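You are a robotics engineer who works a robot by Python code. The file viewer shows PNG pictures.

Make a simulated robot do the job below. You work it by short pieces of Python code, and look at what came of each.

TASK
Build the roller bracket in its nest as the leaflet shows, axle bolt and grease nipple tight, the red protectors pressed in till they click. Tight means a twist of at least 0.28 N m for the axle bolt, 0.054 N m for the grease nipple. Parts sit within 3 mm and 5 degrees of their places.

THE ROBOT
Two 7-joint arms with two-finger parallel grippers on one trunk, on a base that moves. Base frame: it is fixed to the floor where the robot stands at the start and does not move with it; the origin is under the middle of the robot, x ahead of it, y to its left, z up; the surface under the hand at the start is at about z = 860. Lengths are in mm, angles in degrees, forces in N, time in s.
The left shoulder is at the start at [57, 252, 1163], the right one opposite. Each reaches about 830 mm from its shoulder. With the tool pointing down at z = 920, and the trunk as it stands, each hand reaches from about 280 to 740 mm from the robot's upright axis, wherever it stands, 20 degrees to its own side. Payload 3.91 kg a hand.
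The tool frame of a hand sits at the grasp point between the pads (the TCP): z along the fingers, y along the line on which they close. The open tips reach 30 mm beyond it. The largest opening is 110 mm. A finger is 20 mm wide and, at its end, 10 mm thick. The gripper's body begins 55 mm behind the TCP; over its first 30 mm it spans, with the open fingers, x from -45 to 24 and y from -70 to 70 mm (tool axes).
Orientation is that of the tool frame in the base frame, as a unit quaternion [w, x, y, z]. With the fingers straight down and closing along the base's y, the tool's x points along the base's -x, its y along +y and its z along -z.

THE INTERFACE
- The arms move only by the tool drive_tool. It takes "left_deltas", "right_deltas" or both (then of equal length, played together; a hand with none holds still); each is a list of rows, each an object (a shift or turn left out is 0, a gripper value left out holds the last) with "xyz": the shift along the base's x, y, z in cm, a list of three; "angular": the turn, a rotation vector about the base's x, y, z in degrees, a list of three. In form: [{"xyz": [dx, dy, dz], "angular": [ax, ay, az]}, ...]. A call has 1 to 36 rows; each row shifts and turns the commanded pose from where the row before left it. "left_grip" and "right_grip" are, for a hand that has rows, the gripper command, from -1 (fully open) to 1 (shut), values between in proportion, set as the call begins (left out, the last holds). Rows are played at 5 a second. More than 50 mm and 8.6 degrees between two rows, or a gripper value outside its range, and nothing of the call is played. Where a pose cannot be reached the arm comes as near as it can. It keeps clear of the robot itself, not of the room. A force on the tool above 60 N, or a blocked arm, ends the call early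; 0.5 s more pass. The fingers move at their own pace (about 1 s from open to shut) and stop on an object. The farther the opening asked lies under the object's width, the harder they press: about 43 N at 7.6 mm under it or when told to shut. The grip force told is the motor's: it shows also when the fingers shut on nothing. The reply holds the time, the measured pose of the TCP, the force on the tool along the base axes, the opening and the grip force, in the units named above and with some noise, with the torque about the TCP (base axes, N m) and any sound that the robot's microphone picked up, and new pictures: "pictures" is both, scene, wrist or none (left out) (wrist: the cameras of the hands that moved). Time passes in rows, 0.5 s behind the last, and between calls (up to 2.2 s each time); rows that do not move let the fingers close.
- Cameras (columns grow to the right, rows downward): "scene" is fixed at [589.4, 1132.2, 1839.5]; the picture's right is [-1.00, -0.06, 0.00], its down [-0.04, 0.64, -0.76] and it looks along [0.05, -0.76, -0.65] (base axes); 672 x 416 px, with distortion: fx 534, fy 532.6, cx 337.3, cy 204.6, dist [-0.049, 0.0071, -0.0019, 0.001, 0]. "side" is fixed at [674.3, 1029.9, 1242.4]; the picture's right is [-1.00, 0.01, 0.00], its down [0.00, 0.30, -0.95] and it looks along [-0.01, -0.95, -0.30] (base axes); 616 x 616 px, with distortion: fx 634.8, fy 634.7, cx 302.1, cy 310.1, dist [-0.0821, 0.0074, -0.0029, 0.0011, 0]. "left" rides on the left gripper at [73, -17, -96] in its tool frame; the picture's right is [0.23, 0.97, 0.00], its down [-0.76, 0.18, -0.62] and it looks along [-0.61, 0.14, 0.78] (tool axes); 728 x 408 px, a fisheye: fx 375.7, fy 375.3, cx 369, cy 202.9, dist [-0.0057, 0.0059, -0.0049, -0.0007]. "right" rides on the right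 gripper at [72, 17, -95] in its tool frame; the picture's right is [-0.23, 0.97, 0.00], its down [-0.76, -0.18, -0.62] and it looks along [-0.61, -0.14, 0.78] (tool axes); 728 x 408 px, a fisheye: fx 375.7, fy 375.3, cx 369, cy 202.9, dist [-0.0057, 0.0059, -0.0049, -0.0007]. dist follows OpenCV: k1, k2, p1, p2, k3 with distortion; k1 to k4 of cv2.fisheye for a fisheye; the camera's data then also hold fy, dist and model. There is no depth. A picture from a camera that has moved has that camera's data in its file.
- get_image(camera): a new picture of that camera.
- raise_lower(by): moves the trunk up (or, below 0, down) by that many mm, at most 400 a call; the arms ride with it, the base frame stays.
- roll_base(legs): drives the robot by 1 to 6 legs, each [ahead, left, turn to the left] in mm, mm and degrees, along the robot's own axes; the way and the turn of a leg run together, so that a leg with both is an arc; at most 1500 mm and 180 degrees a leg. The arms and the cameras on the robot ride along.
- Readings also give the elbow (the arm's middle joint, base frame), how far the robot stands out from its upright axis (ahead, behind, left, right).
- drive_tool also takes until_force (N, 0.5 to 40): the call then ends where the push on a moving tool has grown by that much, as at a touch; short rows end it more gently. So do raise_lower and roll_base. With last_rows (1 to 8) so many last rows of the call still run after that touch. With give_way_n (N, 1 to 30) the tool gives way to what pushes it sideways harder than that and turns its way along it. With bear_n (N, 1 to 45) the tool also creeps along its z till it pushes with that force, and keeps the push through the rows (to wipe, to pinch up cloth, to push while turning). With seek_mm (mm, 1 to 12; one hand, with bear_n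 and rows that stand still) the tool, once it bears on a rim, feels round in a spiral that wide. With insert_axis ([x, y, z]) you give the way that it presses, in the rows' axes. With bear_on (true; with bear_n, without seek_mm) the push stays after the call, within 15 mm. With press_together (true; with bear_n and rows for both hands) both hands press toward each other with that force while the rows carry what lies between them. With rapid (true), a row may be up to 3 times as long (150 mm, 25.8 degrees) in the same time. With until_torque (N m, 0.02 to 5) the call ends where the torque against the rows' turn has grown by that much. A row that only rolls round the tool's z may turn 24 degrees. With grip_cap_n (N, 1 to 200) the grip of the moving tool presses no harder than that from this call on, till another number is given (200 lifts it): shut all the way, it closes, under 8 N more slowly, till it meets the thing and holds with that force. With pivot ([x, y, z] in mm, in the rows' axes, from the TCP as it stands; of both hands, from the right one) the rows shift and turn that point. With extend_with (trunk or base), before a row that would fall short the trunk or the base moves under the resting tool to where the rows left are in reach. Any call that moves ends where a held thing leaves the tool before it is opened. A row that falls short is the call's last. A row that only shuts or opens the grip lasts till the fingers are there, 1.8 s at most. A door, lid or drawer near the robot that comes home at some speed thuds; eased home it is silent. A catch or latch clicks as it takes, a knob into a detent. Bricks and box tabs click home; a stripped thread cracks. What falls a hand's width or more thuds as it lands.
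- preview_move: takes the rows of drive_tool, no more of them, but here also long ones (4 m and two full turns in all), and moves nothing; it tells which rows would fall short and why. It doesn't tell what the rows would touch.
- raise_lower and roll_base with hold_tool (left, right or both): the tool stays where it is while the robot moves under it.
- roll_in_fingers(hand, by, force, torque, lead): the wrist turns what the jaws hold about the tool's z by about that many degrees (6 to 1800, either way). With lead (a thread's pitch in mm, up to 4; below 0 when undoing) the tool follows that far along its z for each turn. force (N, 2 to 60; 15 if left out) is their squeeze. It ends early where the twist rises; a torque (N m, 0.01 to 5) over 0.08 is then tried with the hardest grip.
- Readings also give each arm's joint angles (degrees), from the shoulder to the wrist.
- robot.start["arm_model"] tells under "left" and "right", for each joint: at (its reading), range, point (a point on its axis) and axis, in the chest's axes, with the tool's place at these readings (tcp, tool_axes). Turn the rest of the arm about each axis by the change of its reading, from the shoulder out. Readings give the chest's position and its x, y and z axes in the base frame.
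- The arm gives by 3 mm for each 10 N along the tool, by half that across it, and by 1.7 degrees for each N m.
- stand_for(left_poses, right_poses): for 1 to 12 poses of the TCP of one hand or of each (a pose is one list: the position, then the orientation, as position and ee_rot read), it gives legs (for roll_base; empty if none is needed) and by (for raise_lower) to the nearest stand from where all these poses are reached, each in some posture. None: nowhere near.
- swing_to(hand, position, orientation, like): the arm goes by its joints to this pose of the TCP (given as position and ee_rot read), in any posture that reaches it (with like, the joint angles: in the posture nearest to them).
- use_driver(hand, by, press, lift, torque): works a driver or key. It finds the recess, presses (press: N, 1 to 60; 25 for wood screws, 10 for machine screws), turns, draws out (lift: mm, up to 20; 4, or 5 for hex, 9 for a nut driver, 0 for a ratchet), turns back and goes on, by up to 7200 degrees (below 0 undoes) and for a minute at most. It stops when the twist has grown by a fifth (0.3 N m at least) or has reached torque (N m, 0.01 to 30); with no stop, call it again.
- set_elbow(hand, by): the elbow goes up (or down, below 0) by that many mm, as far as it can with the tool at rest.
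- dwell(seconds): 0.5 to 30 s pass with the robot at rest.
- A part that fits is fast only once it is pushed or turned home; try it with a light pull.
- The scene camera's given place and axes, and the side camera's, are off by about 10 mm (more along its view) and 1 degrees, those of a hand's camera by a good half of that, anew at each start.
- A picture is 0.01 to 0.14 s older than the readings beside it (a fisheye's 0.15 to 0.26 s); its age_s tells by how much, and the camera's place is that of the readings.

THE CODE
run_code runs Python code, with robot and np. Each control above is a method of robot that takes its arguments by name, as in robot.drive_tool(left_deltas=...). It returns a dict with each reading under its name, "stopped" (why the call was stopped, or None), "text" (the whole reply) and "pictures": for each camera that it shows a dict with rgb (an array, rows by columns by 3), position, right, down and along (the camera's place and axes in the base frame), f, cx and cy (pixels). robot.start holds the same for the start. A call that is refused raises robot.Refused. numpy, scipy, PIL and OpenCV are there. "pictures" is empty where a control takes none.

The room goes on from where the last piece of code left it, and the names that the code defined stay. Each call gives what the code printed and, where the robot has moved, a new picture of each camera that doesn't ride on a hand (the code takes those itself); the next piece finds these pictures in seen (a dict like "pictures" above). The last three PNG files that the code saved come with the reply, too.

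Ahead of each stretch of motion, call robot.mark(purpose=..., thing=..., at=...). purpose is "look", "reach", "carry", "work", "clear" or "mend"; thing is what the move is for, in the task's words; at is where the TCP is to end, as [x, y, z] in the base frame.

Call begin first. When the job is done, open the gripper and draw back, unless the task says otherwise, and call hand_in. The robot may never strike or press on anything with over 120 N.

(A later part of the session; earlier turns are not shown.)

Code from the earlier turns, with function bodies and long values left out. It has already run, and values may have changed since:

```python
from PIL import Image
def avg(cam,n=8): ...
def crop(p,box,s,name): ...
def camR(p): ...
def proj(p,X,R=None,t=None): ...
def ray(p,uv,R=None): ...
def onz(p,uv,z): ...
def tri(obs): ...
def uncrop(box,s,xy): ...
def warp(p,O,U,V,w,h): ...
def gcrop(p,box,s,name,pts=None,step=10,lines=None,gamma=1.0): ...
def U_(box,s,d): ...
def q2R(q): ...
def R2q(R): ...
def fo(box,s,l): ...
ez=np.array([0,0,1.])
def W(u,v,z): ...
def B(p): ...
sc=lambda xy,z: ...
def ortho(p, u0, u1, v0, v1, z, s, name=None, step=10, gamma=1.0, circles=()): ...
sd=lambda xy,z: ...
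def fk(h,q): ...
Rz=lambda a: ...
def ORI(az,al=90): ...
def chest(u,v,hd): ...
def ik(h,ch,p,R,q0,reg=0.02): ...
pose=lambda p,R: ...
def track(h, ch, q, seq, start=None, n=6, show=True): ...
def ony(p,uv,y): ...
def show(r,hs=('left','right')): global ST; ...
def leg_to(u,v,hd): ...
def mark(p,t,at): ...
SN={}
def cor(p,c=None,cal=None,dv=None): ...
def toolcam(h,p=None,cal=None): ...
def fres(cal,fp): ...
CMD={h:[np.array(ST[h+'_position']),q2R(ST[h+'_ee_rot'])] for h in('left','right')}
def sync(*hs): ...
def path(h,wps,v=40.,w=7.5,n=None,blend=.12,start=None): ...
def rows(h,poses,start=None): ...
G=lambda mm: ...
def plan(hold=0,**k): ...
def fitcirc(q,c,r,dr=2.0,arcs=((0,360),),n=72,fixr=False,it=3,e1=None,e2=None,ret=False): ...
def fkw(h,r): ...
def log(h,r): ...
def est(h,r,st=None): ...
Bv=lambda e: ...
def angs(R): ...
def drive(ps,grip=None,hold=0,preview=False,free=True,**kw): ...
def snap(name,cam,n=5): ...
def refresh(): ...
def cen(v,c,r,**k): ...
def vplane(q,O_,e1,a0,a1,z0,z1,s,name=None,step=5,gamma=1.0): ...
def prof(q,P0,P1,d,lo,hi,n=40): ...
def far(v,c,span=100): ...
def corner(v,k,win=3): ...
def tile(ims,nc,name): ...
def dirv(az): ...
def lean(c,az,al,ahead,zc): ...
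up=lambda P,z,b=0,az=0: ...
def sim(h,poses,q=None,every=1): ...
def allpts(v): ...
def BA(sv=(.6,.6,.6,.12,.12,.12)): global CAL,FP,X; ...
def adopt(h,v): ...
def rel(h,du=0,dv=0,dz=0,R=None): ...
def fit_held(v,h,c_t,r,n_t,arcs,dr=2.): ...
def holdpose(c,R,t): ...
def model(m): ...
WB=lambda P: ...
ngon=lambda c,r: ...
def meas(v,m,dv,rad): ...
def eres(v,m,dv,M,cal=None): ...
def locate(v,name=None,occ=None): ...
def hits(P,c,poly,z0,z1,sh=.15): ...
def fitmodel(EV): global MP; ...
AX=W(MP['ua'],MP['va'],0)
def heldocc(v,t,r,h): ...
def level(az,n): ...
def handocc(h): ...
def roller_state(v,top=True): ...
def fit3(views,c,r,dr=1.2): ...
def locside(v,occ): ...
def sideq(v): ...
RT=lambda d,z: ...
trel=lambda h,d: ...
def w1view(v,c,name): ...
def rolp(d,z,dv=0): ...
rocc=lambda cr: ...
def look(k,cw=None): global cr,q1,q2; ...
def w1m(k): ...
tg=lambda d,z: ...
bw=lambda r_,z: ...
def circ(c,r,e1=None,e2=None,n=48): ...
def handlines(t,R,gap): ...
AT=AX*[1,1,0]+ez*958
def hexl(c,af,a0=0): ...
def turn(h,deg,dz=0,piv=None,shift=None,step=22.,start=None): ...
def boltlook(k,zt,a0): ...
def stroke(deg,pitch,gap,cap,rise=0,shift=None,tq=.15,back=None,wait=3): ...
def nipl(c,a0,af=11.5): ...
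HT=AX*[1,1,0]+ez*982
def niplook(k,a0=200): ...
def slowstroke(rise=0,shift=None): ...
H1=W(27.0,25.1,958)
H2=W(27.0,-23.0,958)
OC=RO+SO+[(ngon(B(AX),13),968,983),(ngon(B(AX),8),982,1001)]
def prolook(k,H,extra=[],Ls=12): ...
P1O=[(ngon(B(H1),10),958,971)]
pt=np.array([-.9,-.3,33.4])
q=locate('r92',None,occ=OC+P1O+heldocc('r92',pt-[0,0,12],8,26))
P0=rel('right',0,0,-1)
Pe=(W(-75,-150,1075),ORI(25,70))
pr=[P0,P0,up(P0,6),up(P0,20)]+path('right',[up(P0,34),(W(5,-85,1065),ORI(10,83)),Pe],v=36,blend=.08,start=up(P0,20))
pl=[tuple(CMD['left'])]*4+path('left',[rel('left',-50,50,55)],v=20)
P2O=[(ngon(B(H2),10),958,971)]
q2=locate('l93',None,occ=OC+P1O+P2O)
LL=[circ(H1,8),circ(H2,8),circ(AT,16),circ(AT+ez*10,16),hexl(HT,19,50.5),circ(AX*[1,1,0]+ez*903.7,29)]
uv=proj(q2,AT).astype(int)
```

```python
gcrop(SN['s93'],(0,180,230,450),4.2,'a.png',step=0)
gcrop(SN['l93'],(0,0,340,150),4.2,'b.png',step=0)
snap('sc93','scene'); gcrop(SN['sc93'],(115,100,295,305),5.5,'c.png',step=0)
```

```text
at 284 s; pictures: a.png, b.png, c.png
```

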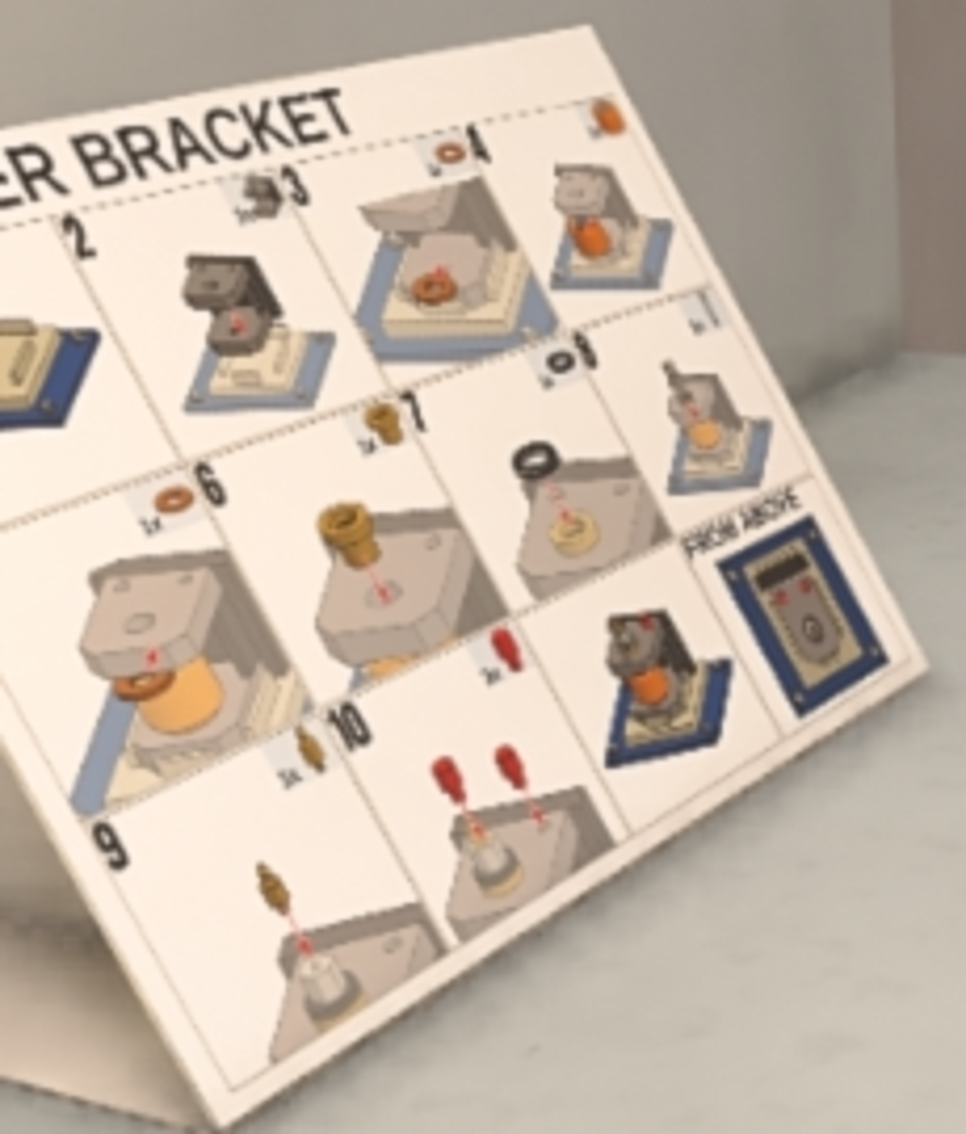

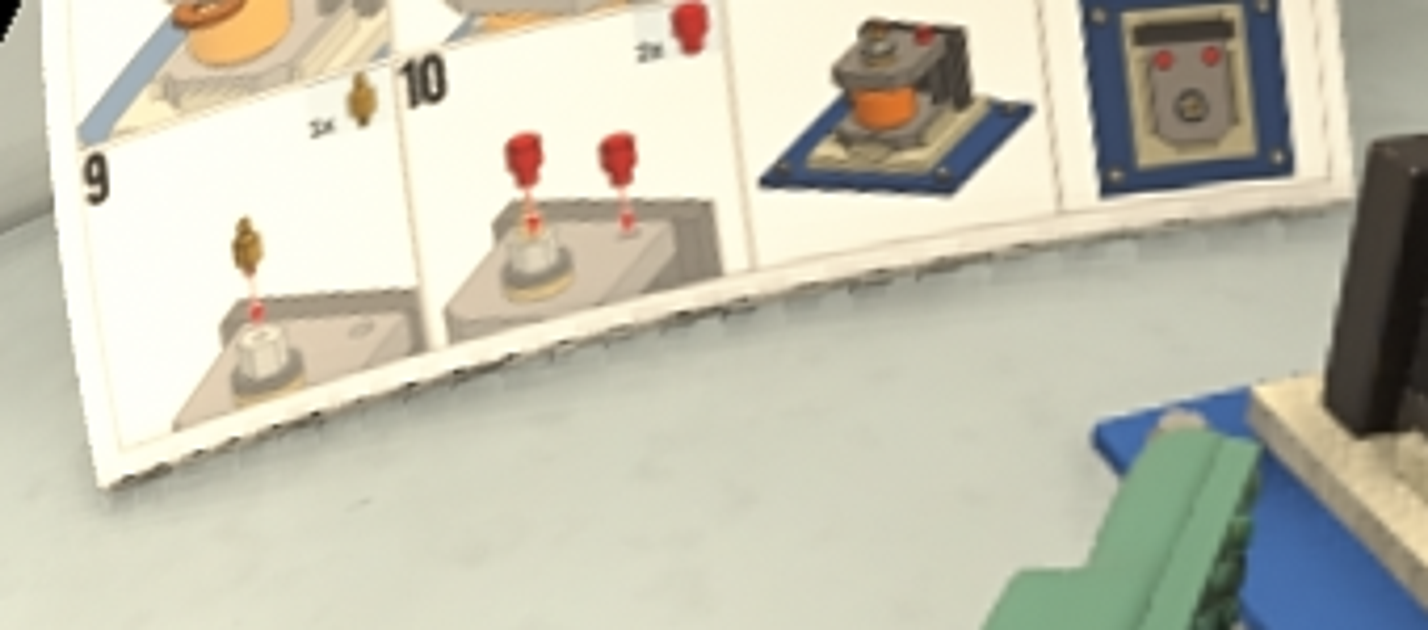

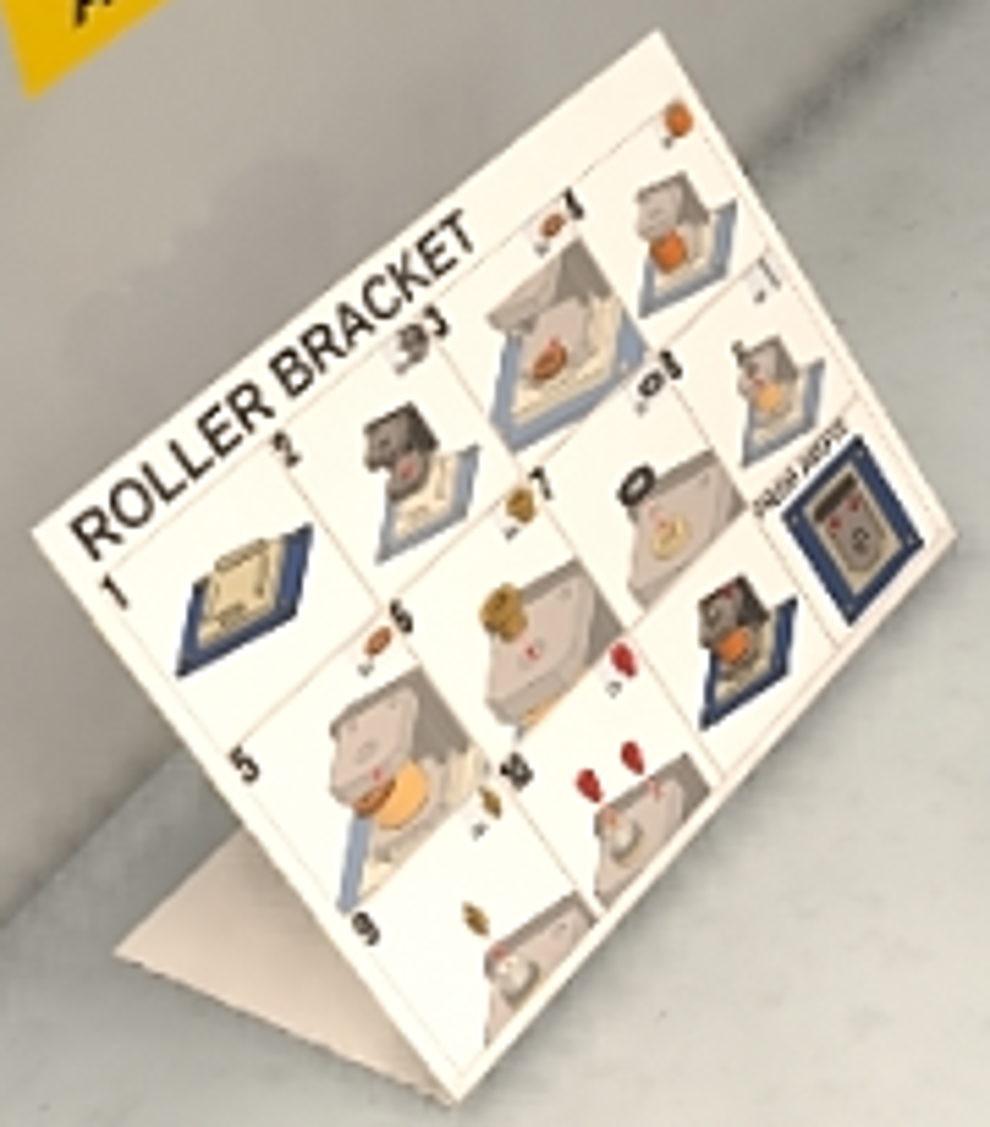

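Request:
hand_in()

```text
Handed in.
```

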